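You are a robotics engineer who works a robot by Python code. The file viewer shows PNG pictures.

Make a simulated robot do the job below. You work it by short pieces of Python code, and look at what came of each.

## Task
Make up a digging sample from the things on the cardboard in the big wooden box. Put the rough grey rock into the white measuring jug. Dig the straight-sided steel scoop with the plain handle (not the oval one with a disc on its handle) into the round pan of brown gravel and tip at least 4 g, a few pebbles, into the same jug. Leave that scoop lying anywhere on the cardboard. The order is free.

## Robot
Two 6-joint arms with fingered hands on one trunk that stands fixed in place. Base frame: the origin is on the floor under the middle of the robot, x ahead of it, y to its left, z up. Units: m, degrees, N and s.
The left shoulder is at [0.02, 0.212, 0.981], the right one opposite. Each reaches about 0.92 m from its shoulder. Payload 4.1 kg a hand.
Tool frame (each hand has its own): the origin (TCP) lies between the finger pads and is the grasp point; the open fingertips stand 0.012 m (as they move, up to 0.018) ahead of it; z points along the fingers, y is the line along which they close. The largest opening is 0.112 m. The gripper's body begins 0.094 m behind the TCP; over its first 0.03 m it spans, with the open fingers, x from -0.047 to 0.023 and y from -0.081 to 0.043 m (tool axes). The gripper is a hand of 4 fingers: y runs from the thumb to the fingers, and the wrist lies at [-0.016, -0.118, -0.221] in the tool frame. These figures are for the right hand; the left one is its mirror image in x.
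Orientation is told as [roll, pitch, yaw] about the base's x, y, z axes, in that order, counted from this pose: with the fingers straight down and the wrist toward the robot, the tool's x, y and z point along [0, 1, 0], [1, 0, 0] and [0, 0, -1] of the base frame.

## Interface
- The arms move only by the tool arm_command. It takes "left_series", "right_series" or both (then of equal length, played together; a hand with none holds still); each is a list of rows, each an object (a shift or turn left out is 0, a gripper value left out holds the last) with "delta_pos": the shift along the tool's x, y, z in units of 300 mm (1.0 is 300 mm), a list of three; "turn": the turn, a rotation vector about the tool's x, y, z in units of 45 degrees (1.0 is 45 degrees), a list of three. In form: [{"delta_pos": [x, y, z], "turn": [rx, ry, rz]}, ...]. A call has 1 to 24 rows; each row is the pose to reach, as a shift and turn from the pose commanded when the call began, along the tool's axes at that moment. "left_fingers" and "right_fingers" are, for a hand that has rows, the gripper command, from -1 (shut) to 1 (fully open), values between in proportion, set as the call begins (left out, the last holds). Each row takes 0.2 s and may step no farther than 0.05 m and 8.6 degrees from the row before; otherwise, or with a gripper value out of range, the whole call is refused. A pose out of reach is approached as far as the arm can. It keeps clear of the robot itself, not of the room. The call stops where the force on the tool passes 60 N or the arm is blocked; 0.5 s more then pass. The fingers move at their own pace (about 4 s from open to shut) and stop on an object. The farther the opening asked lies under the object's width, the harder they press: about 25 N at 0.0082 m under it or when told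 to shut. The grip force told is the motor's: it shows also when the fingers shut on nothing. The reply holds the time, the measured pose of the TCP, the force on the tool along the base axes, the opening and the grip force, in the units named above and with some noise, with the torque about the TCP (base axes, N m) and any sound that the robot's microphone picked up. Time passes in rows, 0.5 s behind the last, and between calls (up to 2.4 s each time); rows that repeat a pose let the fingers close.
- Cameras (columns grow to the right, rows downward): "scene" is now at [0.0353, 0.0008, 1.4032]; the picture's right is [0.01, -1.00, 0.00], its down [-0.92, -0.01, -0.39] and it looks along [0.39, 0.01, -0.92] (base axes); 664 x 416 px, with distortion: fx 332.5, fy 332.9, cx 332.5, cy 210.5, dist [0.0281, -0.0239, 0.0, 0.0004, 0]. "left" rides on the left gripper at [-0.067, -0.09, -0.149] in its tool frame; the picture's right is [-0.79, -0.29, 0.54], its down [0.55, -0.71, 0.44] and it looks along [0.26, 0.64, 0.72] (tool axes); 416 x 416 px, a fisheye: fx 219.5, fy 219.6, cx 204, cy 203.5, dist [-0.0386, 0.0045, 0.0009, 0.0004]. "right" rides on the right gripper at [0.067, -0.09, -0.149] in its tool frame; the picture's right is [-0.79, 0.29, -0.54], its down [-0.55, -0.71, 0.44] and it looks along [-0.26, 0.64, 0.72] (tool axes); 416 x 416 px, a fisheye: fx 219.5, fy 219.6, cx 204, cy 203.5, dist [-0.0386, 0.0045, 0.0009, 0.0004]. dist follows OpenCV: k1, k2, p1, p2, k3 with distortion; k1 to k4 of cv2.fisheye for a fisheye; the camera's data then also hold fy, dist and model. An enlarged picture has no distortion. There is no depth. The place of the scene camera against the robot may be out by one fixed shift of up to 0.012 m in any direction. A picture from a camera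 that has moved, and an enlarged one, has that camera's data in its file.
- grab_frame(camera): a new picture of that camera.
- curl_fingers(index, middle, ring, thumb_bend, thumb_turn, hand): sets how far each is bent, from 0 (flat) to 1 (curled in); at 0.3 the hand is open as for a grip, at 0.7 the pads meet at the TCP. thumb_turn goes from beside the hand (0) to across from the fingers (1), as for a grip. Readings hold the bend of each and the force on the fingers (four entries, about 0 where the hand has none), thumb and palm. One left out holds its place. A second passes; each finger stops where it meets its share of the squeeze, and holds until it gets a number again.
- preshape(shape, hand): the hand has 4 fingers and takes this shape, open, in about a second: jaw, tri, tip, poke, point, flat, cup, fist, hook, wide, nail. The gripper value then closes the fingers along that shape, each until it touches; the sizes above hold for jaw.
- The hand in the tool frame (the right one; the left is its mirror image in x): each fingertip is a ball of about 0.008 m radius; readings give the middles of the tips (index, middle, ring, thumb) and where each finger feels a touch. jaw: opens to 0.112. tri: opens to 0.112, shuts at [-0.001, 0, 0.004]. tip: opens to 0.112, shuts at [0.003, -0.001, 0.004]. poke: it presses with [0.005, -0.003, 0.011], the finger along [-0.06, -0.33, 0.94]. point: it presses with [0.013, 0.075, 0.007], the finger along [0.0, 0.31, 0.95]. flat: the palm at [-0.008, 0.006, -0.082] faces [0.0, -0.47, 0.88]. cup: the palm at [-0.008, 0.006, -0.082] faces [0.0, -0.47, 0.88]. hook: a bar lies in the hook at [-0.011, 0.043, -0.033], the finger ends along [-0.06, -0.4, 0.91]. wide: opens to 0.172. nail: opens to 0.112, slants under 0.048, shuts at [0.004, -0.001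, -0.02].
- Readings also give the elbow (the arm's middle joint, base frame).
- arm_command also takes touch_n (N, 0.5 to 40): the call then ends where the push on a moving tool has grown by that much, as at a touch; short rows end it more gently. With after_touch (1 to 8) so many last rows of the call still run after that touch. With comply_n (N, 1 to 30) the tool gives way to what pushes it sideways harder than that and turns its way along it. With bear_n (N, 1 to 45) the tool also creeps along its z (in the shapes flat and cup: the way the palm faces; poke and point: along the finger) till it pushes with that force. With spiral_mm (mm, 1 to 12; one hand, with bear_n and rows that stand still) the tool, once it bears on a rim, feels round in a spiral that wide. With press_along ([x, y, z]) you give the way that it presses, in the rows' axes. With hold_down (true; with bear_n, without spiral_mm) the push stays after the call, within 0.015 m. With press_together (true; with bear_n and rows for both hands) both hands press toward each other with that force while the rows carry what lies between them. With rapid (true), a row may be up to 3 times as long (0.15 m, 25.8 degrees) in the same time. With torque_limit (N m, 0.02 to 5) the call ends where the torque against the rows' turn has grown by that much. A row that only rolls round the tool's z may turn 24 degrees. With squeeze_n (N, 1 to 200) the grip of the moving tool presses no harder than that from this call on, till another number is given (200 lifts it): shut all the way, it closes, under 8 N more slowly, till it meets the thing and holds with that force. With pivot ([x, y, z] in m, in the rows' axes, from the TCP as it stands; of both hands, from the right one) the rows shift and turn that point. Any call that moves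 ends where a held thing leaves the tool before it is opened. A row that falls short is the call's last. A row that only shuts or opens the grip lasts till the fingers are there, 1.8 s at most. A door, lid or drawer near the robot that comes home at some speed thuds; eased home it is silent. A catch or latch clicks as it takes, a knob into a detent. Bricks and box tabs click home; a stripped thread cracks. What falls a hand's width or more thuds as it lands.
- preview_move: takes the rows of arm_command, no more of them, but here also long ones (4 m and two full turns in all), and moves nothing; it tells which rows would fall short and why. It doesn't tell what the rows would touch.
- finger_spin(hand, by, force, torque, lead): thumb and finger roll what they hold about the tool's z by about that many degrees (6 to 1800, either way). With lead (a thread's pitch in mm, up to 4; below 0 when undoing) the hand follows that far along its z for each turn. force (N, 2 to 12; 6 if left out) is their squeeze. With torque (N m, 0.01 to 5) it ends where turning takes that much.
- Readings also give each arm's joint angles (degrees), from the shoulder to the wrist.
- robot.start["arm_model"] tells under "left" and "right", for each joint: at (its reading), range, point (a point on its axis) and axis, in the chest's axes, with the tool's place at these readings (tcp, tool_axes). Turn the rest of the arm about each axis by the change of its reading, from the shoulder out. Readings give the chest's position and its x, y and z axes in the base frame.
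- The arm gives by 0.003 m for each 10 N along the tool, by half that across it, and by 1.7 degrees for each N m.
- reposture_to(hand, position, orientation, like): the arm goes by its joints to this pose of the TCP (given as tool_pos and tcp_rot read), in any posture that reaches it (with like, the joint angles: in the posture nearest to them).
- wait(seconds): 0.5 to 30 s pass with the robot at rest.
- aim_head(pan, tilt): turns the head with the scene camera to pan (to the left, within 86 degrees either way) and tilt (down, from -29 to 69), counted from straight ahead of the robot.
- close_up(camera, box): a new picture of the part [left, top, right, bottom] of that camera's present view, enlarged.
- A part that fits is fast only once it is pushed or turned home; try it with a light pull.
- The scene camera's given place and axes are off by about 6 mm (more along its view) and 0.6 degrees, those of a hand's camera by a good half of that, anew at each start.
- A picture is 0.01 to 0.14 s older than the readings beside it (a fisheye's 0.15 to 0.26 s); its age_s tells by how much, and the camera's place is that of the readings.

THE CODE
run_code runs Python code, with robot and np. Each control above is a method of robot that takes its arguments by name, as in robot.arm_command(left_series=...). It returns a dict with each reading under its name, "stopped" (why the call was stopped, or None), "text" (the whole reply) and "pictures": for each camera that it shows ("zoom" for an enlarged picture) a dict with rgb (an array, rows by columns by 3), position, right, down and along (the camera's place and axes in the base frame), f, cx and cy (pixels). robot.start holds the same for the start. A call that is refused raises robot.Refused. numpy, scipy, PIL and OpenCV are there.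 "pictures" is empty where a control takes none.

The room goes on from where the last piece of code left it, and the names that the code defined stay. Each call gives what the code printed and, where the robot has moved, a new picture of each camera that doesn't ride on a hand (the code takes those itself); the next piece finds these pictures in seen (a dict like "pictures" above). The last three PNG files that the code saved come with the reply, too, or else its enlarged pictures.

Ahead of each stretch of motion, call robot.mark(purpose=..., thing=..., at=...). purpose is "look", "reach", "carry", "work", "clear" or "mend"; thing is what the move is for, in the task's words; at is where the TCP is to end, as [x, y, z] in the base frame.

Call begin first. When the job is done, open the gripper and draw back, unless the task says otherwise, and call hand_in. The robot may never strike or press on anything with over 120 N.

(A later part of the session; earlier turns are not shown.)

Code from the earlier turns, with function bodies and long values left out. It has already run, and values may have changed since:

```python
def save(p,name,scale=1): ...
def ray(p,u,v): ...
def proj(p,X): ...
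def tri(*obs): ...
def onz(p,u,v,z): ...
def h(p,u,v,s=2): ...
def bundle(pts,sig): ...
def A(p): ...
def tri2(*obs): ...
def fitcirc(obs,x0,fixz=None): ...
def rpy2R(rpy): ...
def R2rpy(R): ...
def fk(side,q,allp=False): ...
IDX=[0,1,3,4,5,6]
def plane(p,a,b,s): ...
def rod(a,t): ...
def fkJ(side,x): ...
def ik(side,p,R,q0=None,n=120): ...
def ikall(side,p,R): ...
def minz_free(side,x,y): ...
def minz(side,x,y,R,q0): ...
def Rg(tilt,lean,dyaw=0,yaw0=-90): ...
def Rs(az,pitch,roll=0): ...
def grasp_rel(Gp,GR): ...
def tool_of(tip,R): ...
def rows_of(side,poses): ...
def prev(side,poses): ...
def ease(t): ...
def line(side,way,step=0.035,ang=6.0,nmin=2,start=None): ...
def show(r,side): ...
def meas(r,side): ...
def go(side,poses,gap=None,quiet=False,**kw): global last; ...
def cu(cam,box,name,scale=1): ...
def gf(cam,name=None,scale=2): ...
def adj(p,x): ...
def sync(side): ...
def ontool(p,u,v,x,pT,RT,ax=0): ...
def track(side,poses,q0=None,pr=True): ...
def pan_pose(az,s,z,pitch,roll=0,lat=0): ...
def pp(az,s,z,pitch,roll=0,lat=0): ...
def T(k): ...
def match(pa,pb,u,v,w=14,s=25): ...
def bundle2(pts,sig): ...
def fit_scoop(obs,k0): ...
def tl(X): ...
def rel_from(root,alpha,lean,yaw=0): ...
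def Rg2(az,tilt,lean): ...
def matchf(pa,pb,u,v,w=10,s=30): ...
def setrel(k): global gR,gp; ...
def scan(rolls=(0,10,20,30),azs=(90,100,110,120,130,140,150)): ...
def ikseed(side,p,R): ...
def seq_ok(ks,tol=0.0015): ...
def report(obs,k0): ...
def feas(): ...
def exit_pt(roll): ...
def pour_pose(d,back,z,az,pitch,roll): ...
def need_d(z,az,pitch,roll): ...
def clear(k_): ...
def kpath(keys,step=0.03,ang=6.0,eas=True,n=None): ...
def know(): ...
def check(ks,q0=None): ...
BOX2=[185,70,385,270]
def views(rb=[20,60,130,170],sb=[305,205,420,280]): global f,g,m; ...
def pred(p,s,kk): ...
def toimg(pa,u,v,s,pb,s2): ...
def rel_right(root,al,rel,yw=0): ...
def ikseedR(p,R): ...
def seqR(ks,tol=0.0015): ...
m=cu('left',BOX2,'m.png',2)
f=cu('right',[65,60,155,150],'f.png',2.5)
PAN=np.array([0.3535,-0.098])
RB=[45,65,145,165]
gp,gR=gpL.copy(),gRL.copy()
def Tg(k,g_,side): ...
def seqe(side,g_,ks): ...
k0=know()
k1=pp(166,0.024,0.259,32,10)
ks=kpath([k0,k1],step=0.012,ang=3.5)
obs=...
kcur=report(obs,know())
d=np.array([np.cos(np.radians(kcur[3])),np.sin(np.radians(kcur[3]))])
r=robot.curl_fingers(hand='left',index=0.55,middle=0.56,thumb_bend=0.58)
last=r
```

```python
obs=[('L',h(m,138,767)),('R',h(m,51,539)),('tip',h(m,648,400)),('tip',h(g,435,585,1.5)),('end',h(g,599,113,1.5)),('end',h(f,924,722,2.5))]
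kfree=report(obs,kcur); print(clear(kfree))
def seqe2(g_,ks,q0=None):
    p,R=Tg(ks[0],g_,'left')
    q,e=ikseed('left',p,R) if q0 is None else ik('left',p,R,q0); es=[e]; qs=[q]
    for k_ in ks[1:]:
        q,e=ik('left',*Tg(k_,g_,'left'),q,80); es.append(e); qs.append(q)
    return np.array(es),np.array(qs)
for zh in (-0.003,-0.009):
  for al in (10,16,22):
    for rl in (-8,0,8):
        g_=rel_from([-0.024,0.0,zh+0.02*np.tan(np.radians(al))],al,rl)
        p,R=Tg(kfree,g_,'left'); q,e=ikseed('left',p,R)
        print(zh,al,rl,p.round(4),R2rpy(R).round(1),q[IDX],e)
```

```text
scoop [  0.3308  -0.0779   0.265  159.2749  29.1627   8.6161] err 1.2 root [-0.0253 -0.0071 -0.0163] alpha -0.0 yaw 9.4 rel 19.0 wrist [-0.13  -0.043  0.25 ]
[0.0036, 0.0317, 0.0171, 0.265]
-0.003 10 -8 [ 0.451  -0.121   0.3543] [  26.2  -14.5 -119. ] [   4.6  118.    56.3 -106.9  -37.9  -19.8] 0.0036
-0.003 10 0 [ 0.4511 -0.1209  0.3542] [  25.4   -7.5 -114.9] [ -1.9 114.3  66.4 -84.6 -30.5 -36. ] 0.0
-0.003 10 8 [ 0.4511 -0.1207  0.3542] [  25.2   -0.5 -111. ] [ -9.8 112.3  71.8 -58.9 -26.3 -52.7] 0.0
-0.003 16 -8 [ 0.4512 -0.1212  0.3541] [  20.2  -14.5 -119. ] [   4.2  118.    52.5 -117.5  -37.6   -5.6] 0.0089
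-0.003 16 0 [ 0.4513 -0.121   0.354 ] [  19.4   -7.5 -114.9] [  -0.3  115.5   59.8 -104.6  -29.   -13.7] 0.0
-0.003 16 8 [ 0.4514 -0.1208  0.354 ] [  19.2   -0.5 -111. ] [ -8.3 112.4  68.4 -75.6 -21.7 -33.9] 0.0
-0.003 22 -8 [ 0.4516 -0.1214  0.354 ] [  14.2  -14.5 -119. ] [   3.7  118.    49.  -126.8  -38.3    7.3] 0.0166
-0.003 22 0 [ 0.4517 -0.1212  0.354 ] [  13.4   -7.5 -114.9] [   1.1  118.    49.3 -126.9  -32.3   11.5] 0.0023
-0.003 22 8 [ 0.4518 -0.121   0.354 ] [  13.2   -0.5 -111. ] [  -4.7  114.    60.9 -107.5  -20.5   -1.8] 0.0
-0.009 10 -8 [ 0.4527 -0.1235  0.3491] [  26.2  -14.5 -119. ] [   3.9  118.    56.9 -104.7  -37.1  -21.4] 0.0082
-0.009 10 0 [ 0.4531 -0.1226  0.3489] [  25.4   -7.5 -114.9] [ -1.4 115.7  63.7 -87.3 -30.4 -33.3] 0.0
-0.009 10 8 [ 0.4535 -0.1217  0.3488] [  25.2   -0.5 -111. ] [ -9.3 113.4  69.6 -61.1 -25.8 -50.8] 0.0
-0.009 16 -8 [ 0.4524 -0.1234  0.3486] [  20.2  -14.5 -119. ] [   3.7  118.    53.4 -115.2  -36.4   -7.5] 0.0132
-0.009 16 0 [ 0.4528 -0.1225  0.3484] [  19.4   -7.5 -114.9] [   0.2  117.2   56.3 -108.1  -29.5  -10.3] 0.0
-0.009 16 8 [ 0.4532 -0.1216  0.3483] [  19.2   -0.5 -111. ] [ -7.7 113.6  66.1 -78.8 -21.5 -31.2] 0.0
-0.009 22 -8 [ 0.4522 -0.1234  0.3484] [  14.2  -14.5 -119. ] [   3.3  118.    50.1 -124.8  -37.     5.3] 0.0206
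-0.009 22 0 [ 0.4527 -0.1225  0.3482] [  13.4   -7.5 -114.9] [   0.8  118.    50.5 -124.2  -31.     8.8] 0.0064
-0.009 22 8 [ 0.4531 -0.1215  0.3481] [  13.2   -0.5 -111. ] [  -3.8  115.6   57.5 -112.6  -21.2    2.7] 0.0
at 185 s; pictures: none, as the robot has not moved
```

```python
g_=rel_from([-0.024,0.0,0.0072],15,0)
p,R=Tg(kfree,g_,'left'); sync('left')
ps=line('left',[(p,R)],step=0.008,ang=3.5)
track('left',ps)
robot.mark(purpose='mend',thing='straight-sided steel scoop',at=[float(v) for v in p])
r=go('left',ps)
views(RB,[305,190,420,265])
```

```text
[ 0.459 -0.123  0.346] [-17.  116.5  70.8 -23.2 -38.  -75.3] 0.0
[ 0.458 -0.123  0.348] [-15.3 115.4  71.6 -29.3 -35.9 -71.8] 0.0
[ 0.457 -0.122  0.35 ] [-13.2 114.3  72.1 -37.5 -33.5 -66.6] 0.0
[ 0.455 -0.122  0.352] [-10.7 113.4  72.  -47.9 -31.1 -59.6] 0.0
[ 0.453 -0.121  0.354] [ -8.1 112.9  71.2 -60.2 -29.1 -50.7] 0.0
[ 0.452 -0.121  0.356] [ -5.4 112.9  69.4 -73.8 -28.  -40.2] 0.0
[ 0.451 -0.12   0.357] [ -2.9 113.3  66.6 -87.4 -27.9 -29.3] 0.0
[ 0.45  -0.12   0.359] [ -1.1 113.9  63.7 -98.  -28.7 -20.5] 0.0
t 186.7 stopped None
  left_tool_pos [0.4508, -0.1208, 0.3584]
  left_tcp_rot [20.6, -7.3, -115.0]
  left_force [-0.3, 0.7, -0.5]
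  left_wrist_torque [-0.04, 0.04, 0.0]
  left_finger_gap 0.0415
  left_gripper_force 0.1
  left_shape fingers
  left_bend [0.55, 0.56, 0.91, 0.58, 1.0]
  left_finger forces [0.0, 0.0, 0.0, 0.1, 0.0, 0.1]
  left_fingertips [[-0.0077, 0.029, 0.0044], [0.0109, 0.0264, 0.0037], [0.0267, -0.0237, -0.037], [0.0004, -0.0267, 0.0036]]
  left_joint angles [-1.3, 113.8, 0.0, 64.0, -97.4, -28.6, -21.0]
  left joints allow a turn about the tool's z of [0.0, -60.0]
  cmd [ 0.45   -0.1198  0.3585] [  20.4   -7.5 -114.9]
at 188 s; pictures: scene, m.png, f.png, g.png
```

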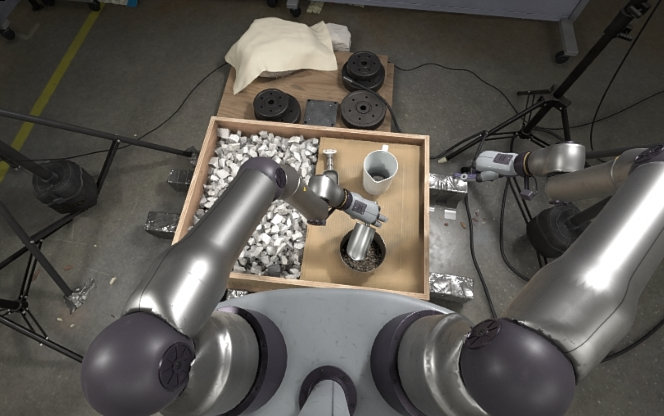

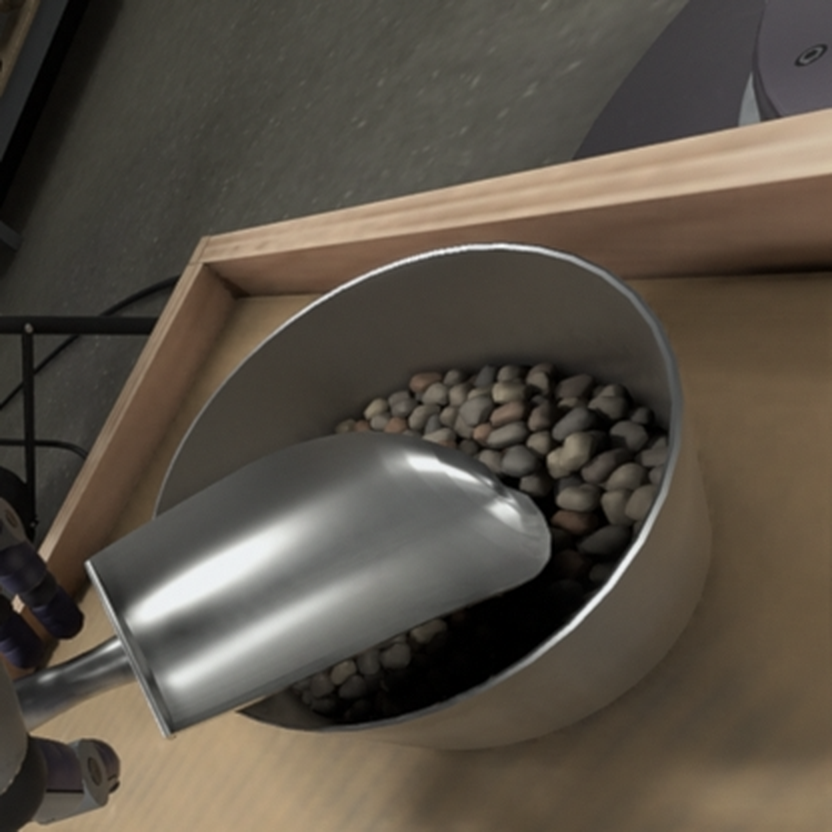

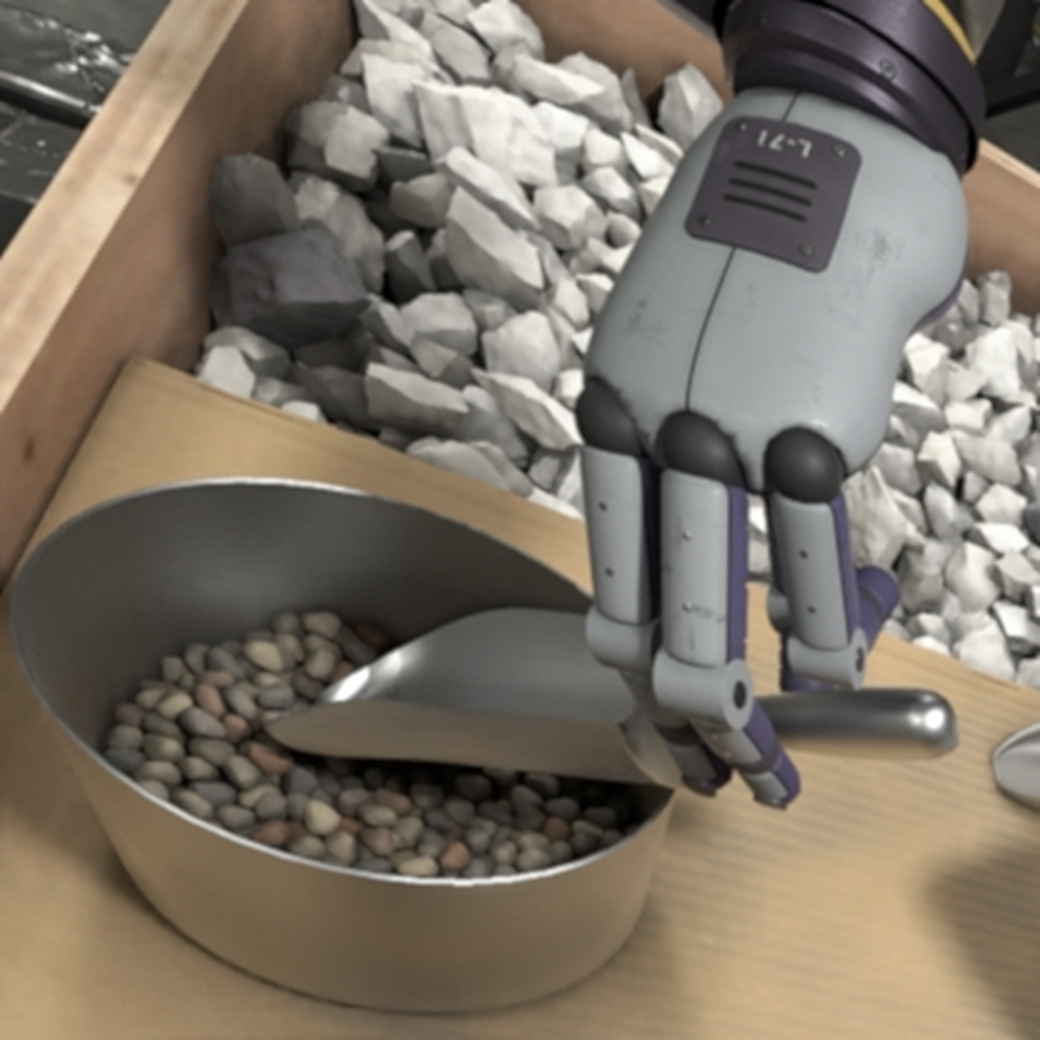

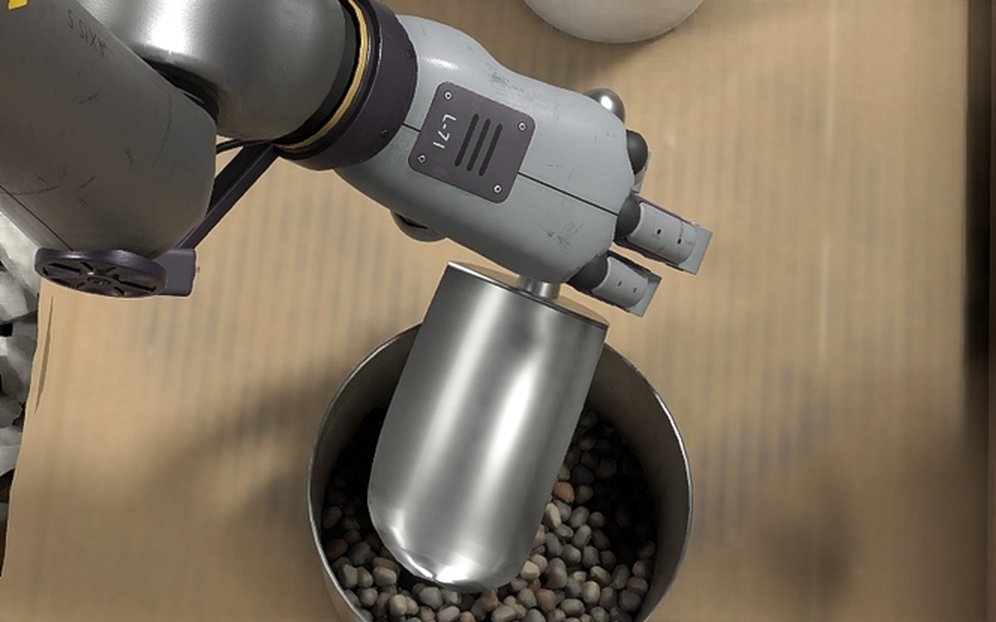

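```python
obs2=[('L',h(m,170,738)),('R',h(m,86,561)),('L',h(g,447,263,1.5)),('R',h(g,609,326,1.5)),('tip',h(g,435,585,1.5)),('end',h(g,599,113,1.5)),('end',h(f,924,722,2.5)),('R',h(f,619,722,2.5))]
kf2=report(obs2+obs[:3],kfree)
kf2=report(obs2,kfree)
pT,RT=meas(last,'left')
for t_ in last['left_fingertips']: print(t_, (proj(A(m),pT+RT@np.array(t_))*2).round(), (proj(A(f),pT+RT@np.array(t_))*2.5).round())
for t_ in [(-0.024,0,0.007),(-0.007,0,0.003),(0,0,0.001),(0.011,0,-0.002),(0.028,0,-0.007),(0.05,0,-0.013)]: print(t_, (proj(A(m),pT+RT@np.array(t_))*2).round(), (proj(A(f),pT+RT@np.array(t_))*2.5).round(), (proj(A(g),pT+RT@np.array(t_))*1.5).round())
```

```text
scoop [  0.3308  -0.0778   0.2656 158.9278  29.0948  10.3854] err 1.3 root [-0.0249 -0.0004  0.0062] alpha 14.6 yaw -0.1 rel 2.1 wrist [-0.206 -0.11   0.24 ]
scoop [  0.3283  -0.0749   0.2692 158.4994  27.5014   9.5781] err 1.1 root [-0.0257 -0.001   0.0051] alpha 13.0 yaw 0.1 rel 1.4 wrist [-0.2   -0.112  0.239]
[-0.0077, 0.029, 0.0044] [[ 65. 615.]] [[709. 772.]]
[0.0109, 0.0264, 0.0037] [[ 28. 646.]] [[774. 781.]]
[0.0267, -0.0237, -0.037] [[-54. 764.]] [[873. 598.]]
[0.0004, -0.0267, 0.0036] [[ 96. 759.]] [[807. 698.]]
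(-0.024, 0, 0.007) [[132. 656.]] [[698. 725.]] [[541. 286.]]
(-0.007, 0, 0.003) [[ 86. 678.]] [[750. 726.]] [[555. 246.]]
(0, 0, 0.001) [[ 67. 686.]] [[772. 726.]] [[560. 229.]]
(0.011, 0, -0.002) [[ 38. 700.]] [[806. 725.]] [[569. 203.]]
(0.028, 0, -0.007) [[ -9. 720.]] [[858. 723.]] [[583. 162.]]
(0.05, 0, -0.013) [[-67. 746.]] [[927. 723.]] [[600. 109.]]
at 188 s; pictures: none, as the robot has not moved
```

```python
r=robot.curl_fingers(hand='left',ring=0.812); last=r; print(r['left_bend'],r['left_finger forces'],r['left_fingertips'])
r=robot.curl_fingers(hand='left',index=0.70,middle=0.69,thumb_bend=0.70); last=r; show(r,'left')
views(RB,[305,190,420,265])
```

```text
[0.55, 0.56, 0.81, 0.57, 1.0] [0.0, 0.1, 0.3, 0.0, 0.1, 0.0] [[-0.0077, 0.029, 0.0044], [0.0109, 0.0264, 0.0037], [0.0267, -0.0144, -0.018], [0.0004, -0.0267, 0.0036]]
t 192.3 stopped None
  left_tool_pos [0.4507, -0.1206, 0.3586]
  left_tcp_rot [20.5, -7.2, -115.0]
  left_force [-0.3, 0.3, 0.7]
  left_mean force [-0.33, -0.23, 0.53]
  left_wrist_torque [-0.01, 0.02, -0.05]
  left_finger_gap 0.0135
  left_gripper_force 9.6
  left_shape fingers
  left_bend [0.62, 0.63, 0.81, 0.7, 1.0]
  left_finger forces [4.0, 5.9, 0.0, 0.1, 10.2, 0.0]
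  left_fingertips [[-0.0076, 0.016, 0.0074], [0.0103, 0.0146, 0.0066], [0.0276, -0.0139, -0.0169], [-0.001, -0.0112, 0.0041]]
  left_touch [[-0.0088, 0.0103, 0.0065], [0.0114, 0.0113, 0.003], None, [0.0005, -0.0044, 0.0046]]
  left_joint angles [-1.4, 113.7, 0.0, 64.1, -97.3, -28.5, -21.0]
at 193 s; pictures: scene, m.png, f.png, g.png
```

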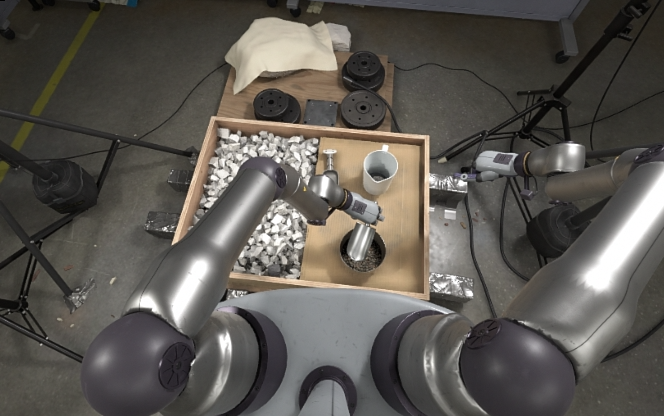

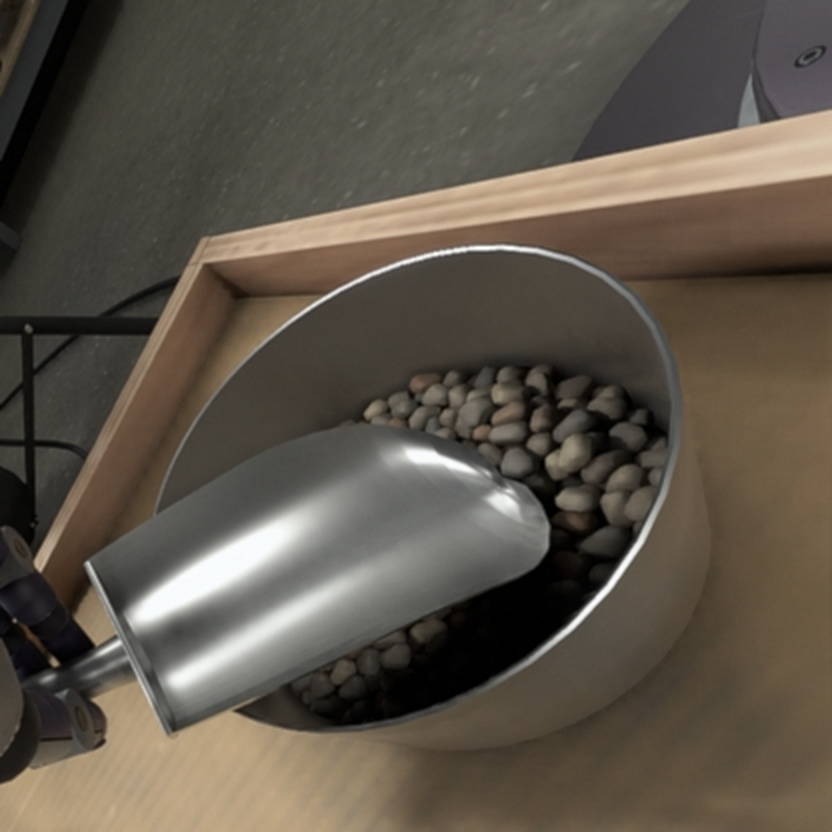

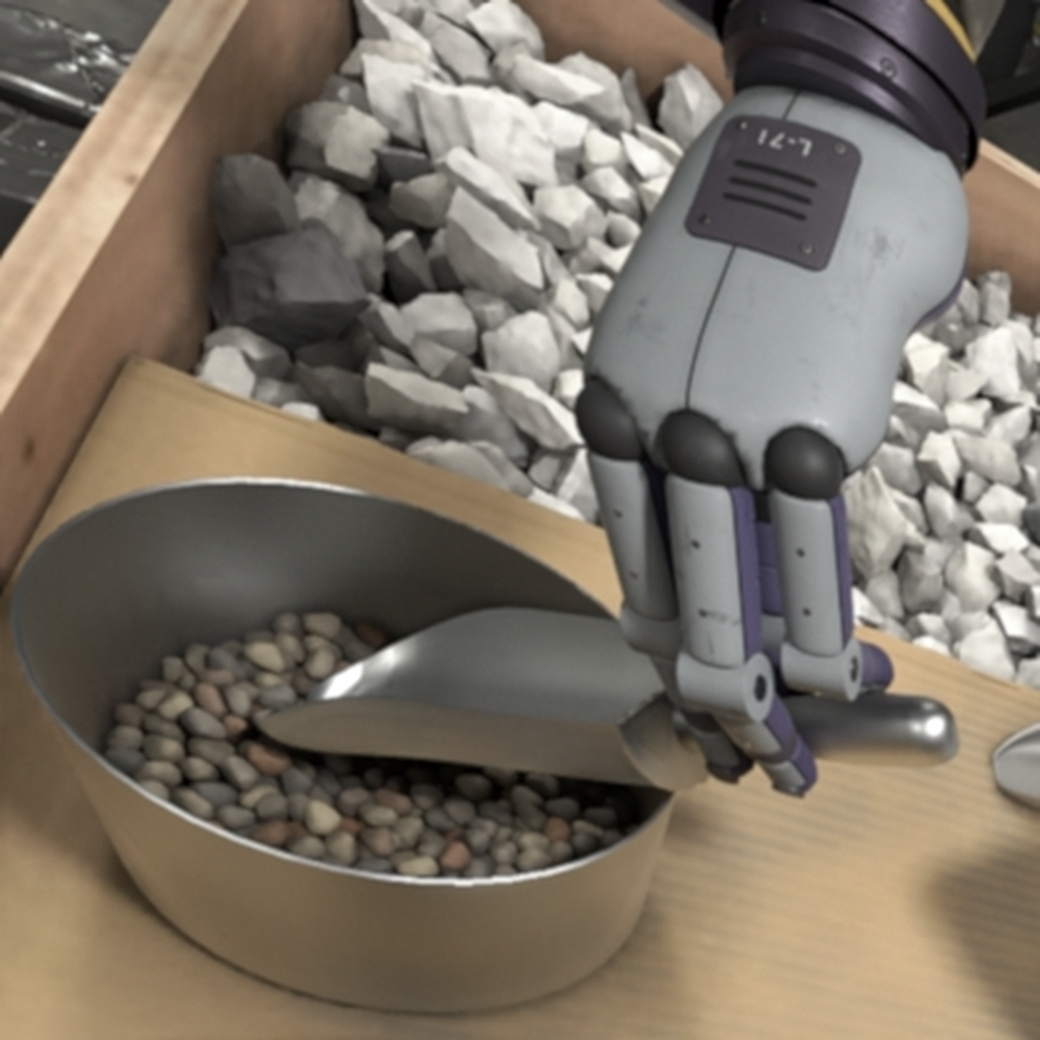

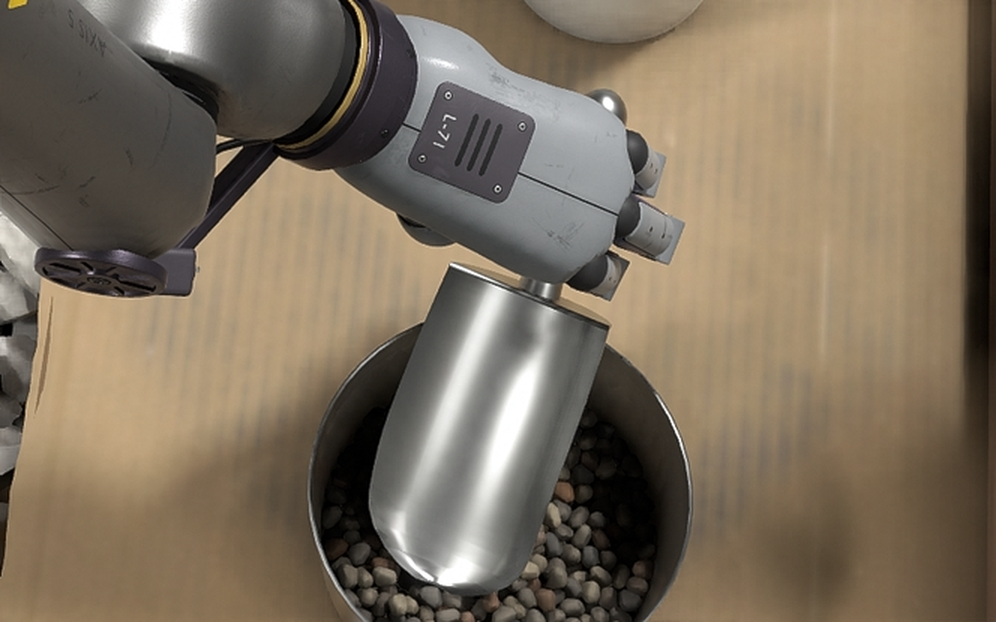

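```python
r=robot.curl_fingers(hand='left',index=0.735,middle=0.705,thumb_bend=0.715); last=r; show(r,'left')
m=cu('left',BOX2,'m.png',2)
```

```text
t 196.5 stopped None
  left_tool_pos [0.451, -0.1206, 0.3582]
  left_tcp_rot [20.5, -7.3, -114.8]
  left_force [-0.4, 0.0, 0.6]
  left_mean force [-0.33, -0.31, 0.11]
  left_wrist_torque [-0.02, -0.01, 0.02]
  left_finger_gap 0.0128
  left_gripper_force 18.6
  left_shape fingers
  left_bend [0.62, 0.63, 0.81, 0.69, 1.0]
  left_finger forces [9.2, 7.9, 1.5, 0.0, 17.7, 0.0]
  left_fingertips [[-0.0076, 0.016, 0.0074], [0.0107, 0.0161, 0.0074], [0.0276, -0.0119, -0.016], [0.0006, -0.0094, 0.0024]]
  left_touch [[-0.0078, 0.0113, 0.0058], [0.011, 0.0118, 0.0024], [0.0298, -0.0021, -0.0141], [0.0012, -0.0037, 0.0028]]
  left_joint angles [-1.3, 113.8, 0.0, 64.0, -97.2, -28.5, -21.1]
at 197 s; pictures: scene, m.png
```

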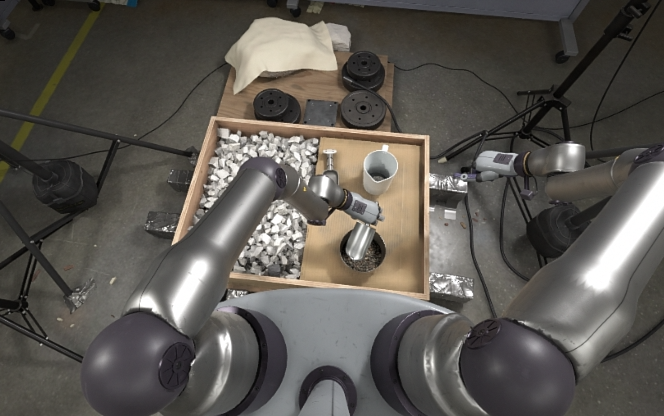

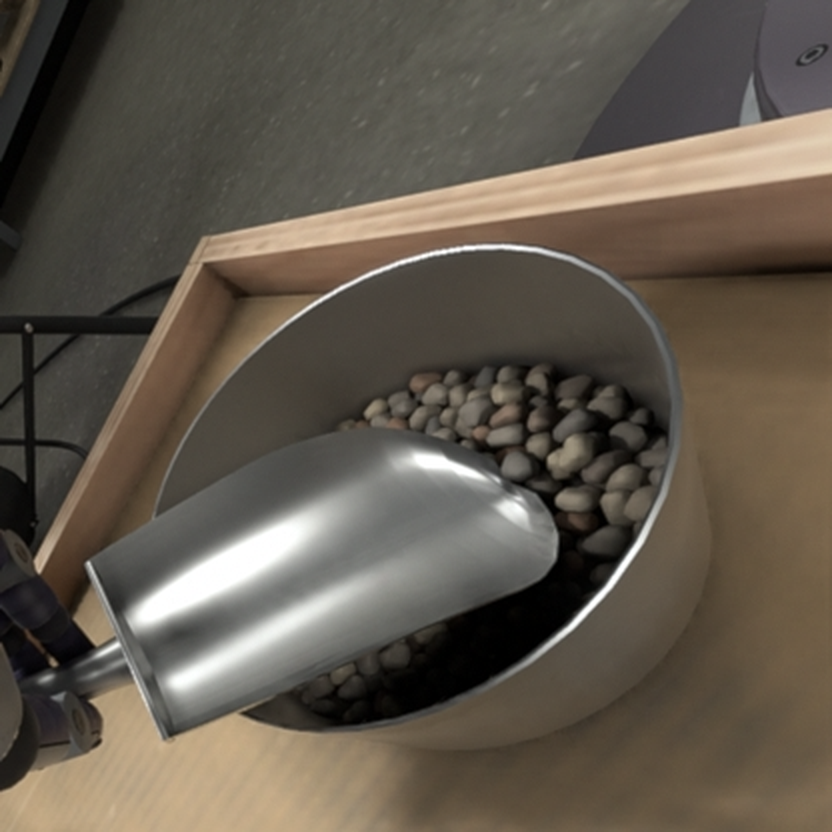

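```python
views(RB,[305,190,420,265])
```

```text
at 200 s; pictures: m.png, f.png, g.png
```

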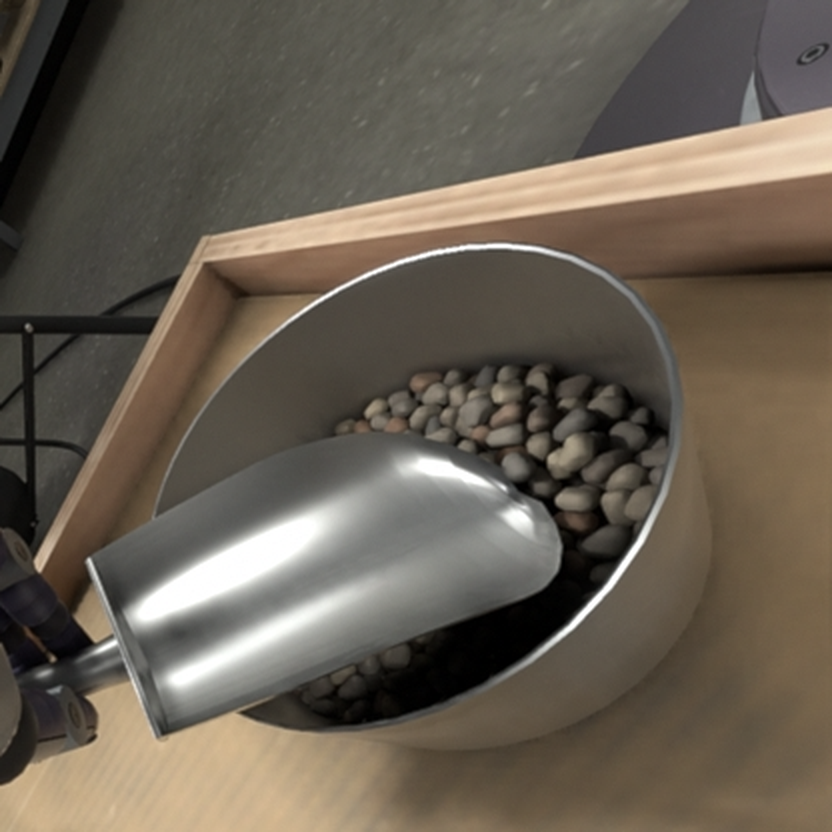

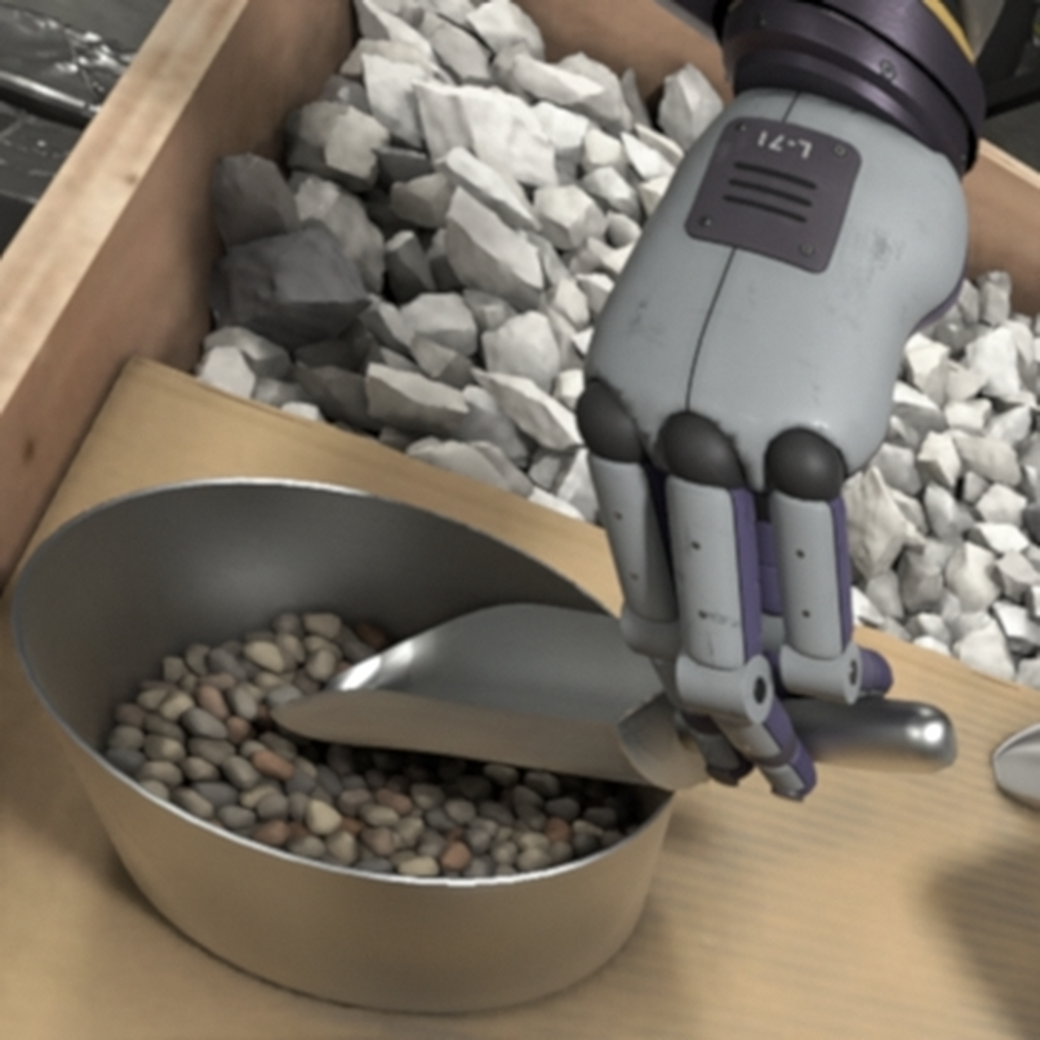

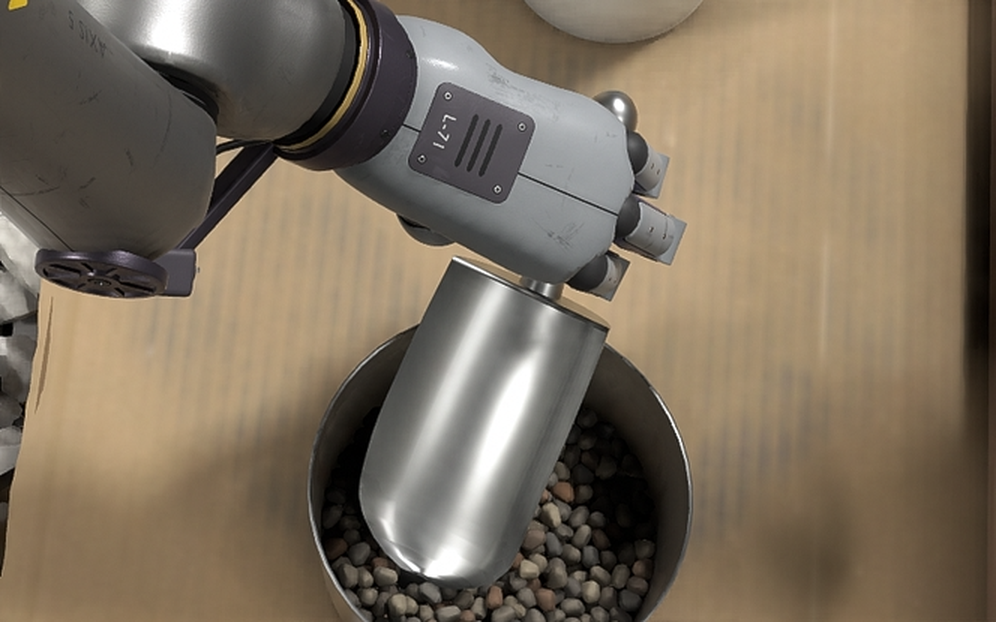

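```python
rr=robot.grab_frame(camera='left'); print([k for k in rr])
if 'left_bend' in rr: last=rr
else: last=robot.wait(seconds=0.5)
show(last,'left')
obs2=[('L',h(m,158,739)),('R',h(m,87,558)),('L',h(g,453,257,1.5)),('R',h(g,610,329,1.5)),('tip',h(g,422,579,1.5)),('end',h(g,612,115,1.5)),('end',h(f,923,736,2.5)),('R',h(f,618,726,2.5))]
kcur=report(obs2,kfree); print(clear(kcur))
m=cu('left',BOX2,'m.png',2)
```

```text
['stopped', 'text', 'taken', 'pictures']
t 202.9 stopped None
  left_tool_pos [0.451, -0.1207, 0.3582]
  left_tcp_rot [20.6, -7.4, -114.9]
  left_force [0.0, 0.2, 0.2]
  left_mean force [-0.29, -0.05, -0.06]
  left_wrist_torque [-0.01, 0.0, 0.0]
  left_finger_gap 0.0128
  left_gripper_force 18.5
  left_shape fingers
  left_bend [0.61, 0.62, 0.81, 0.7, 1.0]
  left_finger forces [9.2, 7.9, 1.8, 0.0, 17.8, 0.0]
  left_fingertips [[-0.0076, 0.016, 0.0074], [0.0108, 0.0162, 0.0075], [0.0276, -0.0119, -0.016], [0.0011, -0.0092, 0.0033]]
  left_touch [[-0.0075, 0.0124, 0.0055], [0.0108, 0.0132, 0.0031], [0.0299, -0.0008, -0.0136], [0.0017, -0.0038, 0.0039]]
  left_joint angles [-1.3, 113.8, 0.0, 64.0, -97.2, -28.6, -21.1]
scoop [  0.3303  -0.0692   0.2715 155.0317  26.515    7.5968] err 1.1 root [-0.0248  0.0003  0.0049] alpha 11.6 yaw 3.3 rel 0.7 wrist [-0.187 -0.118  0.24 ]
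[0.0056, 0.0285, 0.0186, 0.2715]
at 203 s; pictures: scene, m.png
```

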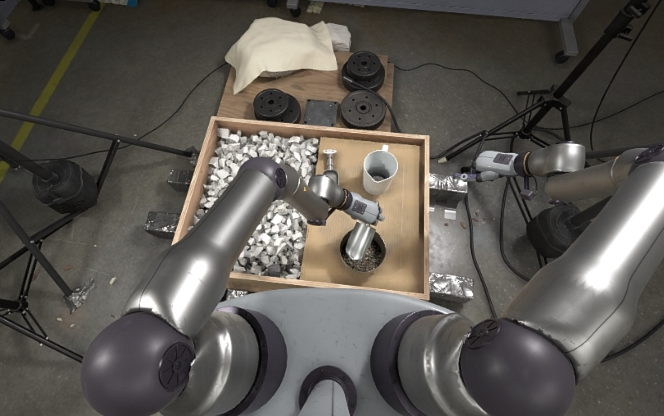

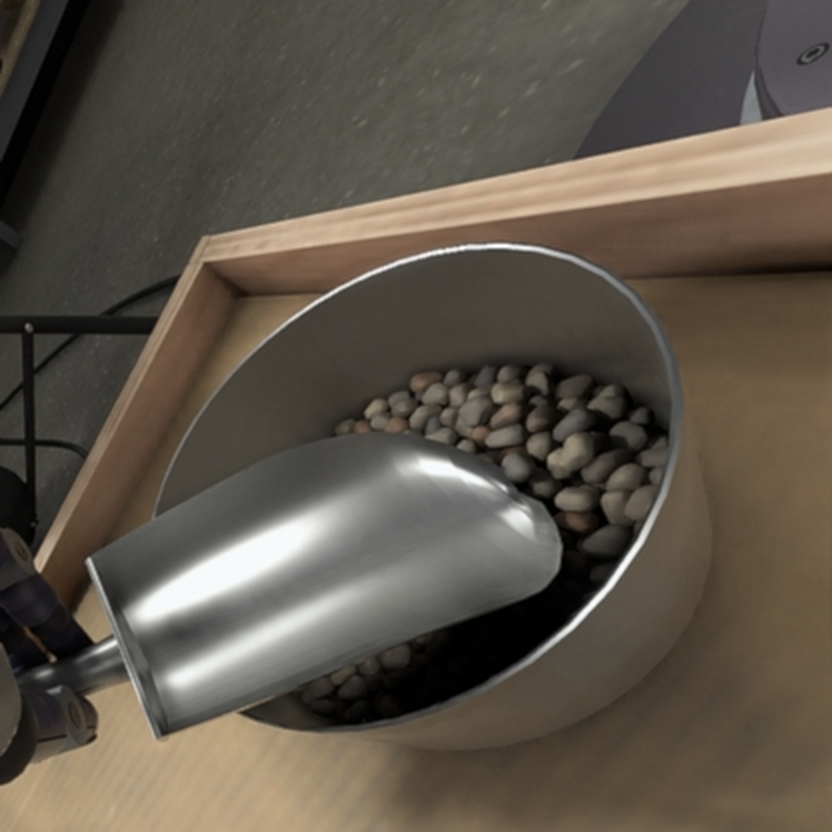

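```python
BIAS=np.array([0.0025,-0.0029,-0.0036,0.4,1.6,0.8])
kcur=kcur+BIAS; setrel(kcur); sync('left'); G=(gp.copy(),gR.copy()); m_ref=m
for pi0,s0 in ((62,-0.02),(68,-0.03),(74,-0.035)):
  for roll in (0,8,16):
    out=[]
    for az in range(140,201,10):
        es,qs=seqe2(G,[pp(az,s,z,pi,roll) for s,pi,z in [(s0-0.008,pi0,.268),(s0,pi0,.244),(0.02,50,.243),(0.058,34,.243),(0.064,22,.27),(0.064,8,.315)]])
        out.append((az,[int(round(e*1000)) for e in es],int(qs[:,5].max())))
    print(pi0,roll,out)
for s,pi,z in [(-0.038,68,.268),(-0.03,68,.244),(-0.043,74,.268),(-0.035,74,.244),(-0.02,62,.244),(0,56,.243),(0.02,50,.243),(0.02,42,.243),(0.04,38,.243),(0.058,34,.243),(0.064,22,.27),(0.064,8,.315)]: print(s,pi,z,clear(pp(165,s,z,pi,5)))
```

```text
62 0 [(140, [0, 0, 0, 0, 0, 25], -25), (150, [0, 0, 0, 0, 0, 15], -19), (160, [0, 0, 0, 0, 0, 3], -20), (170, [0, 1, 0, 0, 0, 0], -17), (180, [0, 10, 0, 0, 0, 0], -16), (190, [2, 18, 2, 0, 0, 0], -19), (200, [9, 25, 9, 0, 0, 0], -24)]
62 8 [(140, [0, 0, 0, 0, 13, 36], -31), (150, [0, 0, 0, 0, 0, 23], -30), (160, [0, 0, 0, 0, 0, 10], -26), (170, [0, 0, 0, 0, 0, 0], -27), (180, [0, 3, 0, 0, 0, 0], -23), (190, [0, 13, 0, 0, 0, 0], -27), (200, [7, 23, 9, 0, 0, 0], -32)]
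62 16 [(140, [0, 0, 0, 15, 30, 49], -38), (150, [0, 0, 0, 2, 16, 35], -36), (160, [0, 0, 0, 0, 2, 20], -34), (170, [0, 0, 0, 0, 0, 4], -33), (180, [0, 0, 0, 0, 0, 0], -31), (190, [0, 7, 0, 0, 0, 0], -33), (200, [3, 18, 7, 0, 0, 0], -39)]
68 0 [(140, [0, 0, 0, 0, 0, 25], -25), (150, [0, 0, 0, 0, 0, 15], -19), (160, [0, 2, 0, 0, 0, 3], -20), (170, [0, 12, 0, 0, 0, 0], -17), (180, [6, 21, 0, 0, 0, 0], -16), (190, [15, 30, 2, 0, 0, 0], -19), (200, [22, 38, 9, 0, 0, 0], -24)]
68 8 [(140, [0, 0, 0, 0, 13, 36], -31), (150, [0, 0, 0, 0, 0, 23], -30), (160, [0, 0, 0, 0, 0, 10], -26), (170, [0, 3, 0, 0, 0, 0], -27), (180, [0, 13, 0, 0, 0, 0], -23), (190, [9, 24, 0, 0, 0, 0], -27), (200, [19, 35, 9, 0, 0, 0], -32)]
68 16 [(140, [0, 1, 0, 15, 30, 49], -38), (150, [0, 0, 0, 2, 16, 35], -36), (160, [0, 0, 0, 0, 2, 20], -34), (170, [0, 0, 0, 0, 0, 4], -33), (180, [0, 5, 0, 0, 0, 0], -31), (190, [1, 16, 0, 0, 0, 0], -33), (200, [14, 29, 7, 0, 0, 0], -39)]
74 0 [(140, [0, 0, 0, 0, 0, 25], -25), (150, [0, 4, 0, 0, 0, 15], -19), (160, [0, 14, 0, 0, 0, 3], -20), (170, [10, 24, 0, 0, 0, 0], -17), (180, [21, 36, 0, 0, 0, 0], -16), (190, [30, 46, 2, 0, 0, 0], -19), (200, [37, 53, 9, 0, 0, 0], -24)]
74 8 [(140, [0, 0, 0, 0, 13, 36], -31), (150, [0, 0, 0, 0, 0, 23], -30), (160, [0, 5, 0, 0, 0, 10], -26), (170, [0, 14, 0, 0, 0, 0], -27), (180, [11, 26, 0, 0, 0, 0], -23), (190, [23, 38, 0, 0, 0, 0], -27), (200, [34, 49, 9, 0, 0, 0], -32)]
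74 16 [(140, [0, 4, 0, 15, 30, 49], -38), (150, [0, 0, 0, 2, 16, 35], -36), (160, [0, 0, 0, 0, 2, 20], -34), (170, [0, 6, 0, 0, 0, 4], -33), (180, [1, 16, 0, 0, 0, 0], -31), (190, [13, 28, 0, 0, 0, 0], -33), (200, [27, 42, 7, 0, 0, 0], -39)]
-0.038 68 0.268 [0.0164, 0.0838, 0.0693, 0.268]
-0.03 68 0.244 [0.0148, 0.0597, 0.0467, 0.244]
-0.043 74 0.268 [0.0178, 0.0874, 0.0731, 0.268]
-0.035 74 0.244 [0.0188, 0.0644, 0.0518, 0.244]
-0.02 62 0.244 [0.0146, 0.0545, 0.0419, 0.244]
0 56 0.243 [0.021, 0.0469, 0.0376, 0.243]
0.02 50 0.243 [0.0253, 0.0399, 0.0352, 0.243]
0.02 42 0.243 [0.0086, 0.0262, 0.0185, 0.243]
0.04 38 0.243 [0.0139, 0.0195, 0.0211, 0.243]
0.058 34 0.243 [0.0126, 0.0178, 0.0231, 0.243]
0.064 22 0.27 [0.0088, 0.0132, 0.0178, 0.27]
0.064 8 0.315 [0.0118, 0.0235, 0.0255, 0.315]
at 203 s; pictures: none, as the robot has not moved
```

```python
k0=know()
kA=pp(158,0.0,0.279,47,7); kB=pp(159,-0.041,0.275,68,7)
ks=kpath([k0,kA,kB],step=0.02,ang=4.5)
q=check(ks)
check([pp(159,-0.03,0.244,68,7)],q)
pv=prev('left',[T(k_) for k_ in ks]+[T(pp(159,-0.03,0.244,68,7))]); print(pv['text'])
```

```text
[ 0.335 -0.077  0.271] [156.  31.   8.] [ -3.6 111.7  69.9 -83.2 -29.4 -34.9] 0.0 [0.0102, 0.0363, 0.026, 0.2706]
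[ 0.339 -0.083  0.274] [157.  35.   8.] [ -6.  109.6  76.1 -68.8 -32.4 -49.5] 0.0 [0.0176, 0.0469, 0.0363, 0.2739]
[ 0.344 -0.09   0.277] [157.  40.   7.] [ -7.9 108.1  81.5 -57.4 -37.4 -62.1] 0.0 [0.0241, 0.0584, 0.0473, 0.277]
[ 0.351 -0.096  0.279] [158.  45.   7.] [ -8.8 107.4  85.7 -50.1 -43.5 -72.1] 0.0 [0.0282, 0.0688, 0.057, 0.2789]
[ 0.359 -0.101  0.279] [158.  51.   7.] [ -8.8 107.7  88.8 -46.3 -49.9 -80. ] 0.0 [0.0291, 0.077, 0.0644, 0.279]
[ 0.368 -0.106  0.279] [159.  56.   7.] [ -8.2 108.5  90.8 -44.6 -55.8 -86.5] 0.0 [0.0276, 0.0835, 0.0702, 0.2787]
[ 0.377 -0.109  0.278] [159.  61.   7.] [ -7.1 109.8  91.7 -44.5 -60.8 -91.8] 0.0 [0.024, 0.088, 0.0739, 0.2778]
[ 0.385 -0.111  0.276] [159.  65.   7.] [ -5.8 111.1  91.7 -45.3 -64.4 -95.9] 0.0 [0.0197, 0.0903, 0.0758, 0.2764]
[ 0.392 -0.113  0.275] [159.  68.   7.] [ -4.6 112.2  91.3 -46.5 -66.7 -98.7] 0.0 [0.016, 0.0911, 0.0762, 0.275]
[ 0.382 -0.109  0.244] [159  68   7] [ -1.4 116.9  85.7 -49.4 -65.2 -98.8] 0.0 [0.0146, 0.0599, 0.0466, 0.244]
every row is in reach
left fingertips at the last pose, as now bent (base frame): [[0.415, -0.135, 0.388], [0.425, -0.138, 0.403], [0.426, -0.105, 0.427], [0.426, -0.112, 0.394]]
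at 206 s; pictures: scene
```

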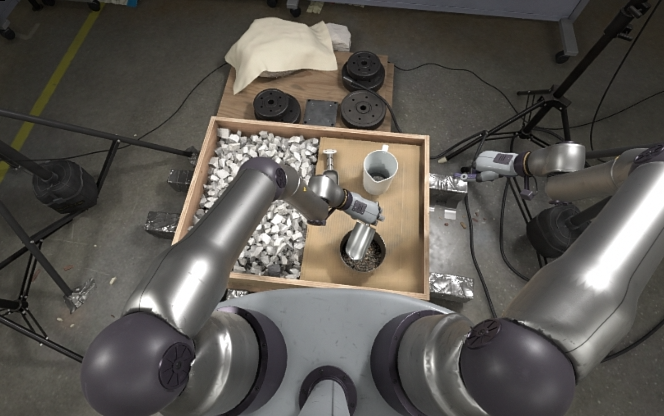

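```python
robot.mark(purpose='work',thing='straight-sided steel scoop, into the pan of brown gravel',at=[float(v) for v in T(kB)[0]])
r=go('left',[T(k_) for k_ in ks])
views(RB,[305,190,420,280])
```

```text
t 207.7 stopped None
  left_tool_pos [0.4305, -0.1214, 0.4277]
  left_tcp_rot [60.7, -4.7, -114.9]
  left_force [-0.2, -0.3, -1.4]
  left_wrist_torque [0.03, -0.03, -0.03]
  left_finger_gap 0.0124
  left_gripper_force 17.8
  left_shape fingers
  left_bend [0.61, 0.62, 0.8, 0.7, 1.0]
  left_finger forces [8.2, 8.7, 1.3, 0.0, 17.4, 0.0]
  left_fingertips [[-0.0076, 0.016, 0.0074], [0.0108, 0.0173, 0.0076], [0.0276, -0.0119, -0.016], [0.0034, -0.009, 0.0024]]
  left_touch [[-0.0072, 0.0122, 0.0048], [0.0111, 0.0144, 0.0027], [0.0313, 0.0079, -0.0165], [0.0018, -0.0029, 0.003]]
  left_joint angles [-4.7, 111.8, 0.0, 92.0, -46.2, -66.7, -99.2]
  left joints allow a turn about the tool's z of [70.0, -20.0]
  cmd [ 0.4307 -0.1229  0.4263] [  60.7   -4.9 -114.7]
at 209 s; pictures: scene, m.png, f.png, g.png
```

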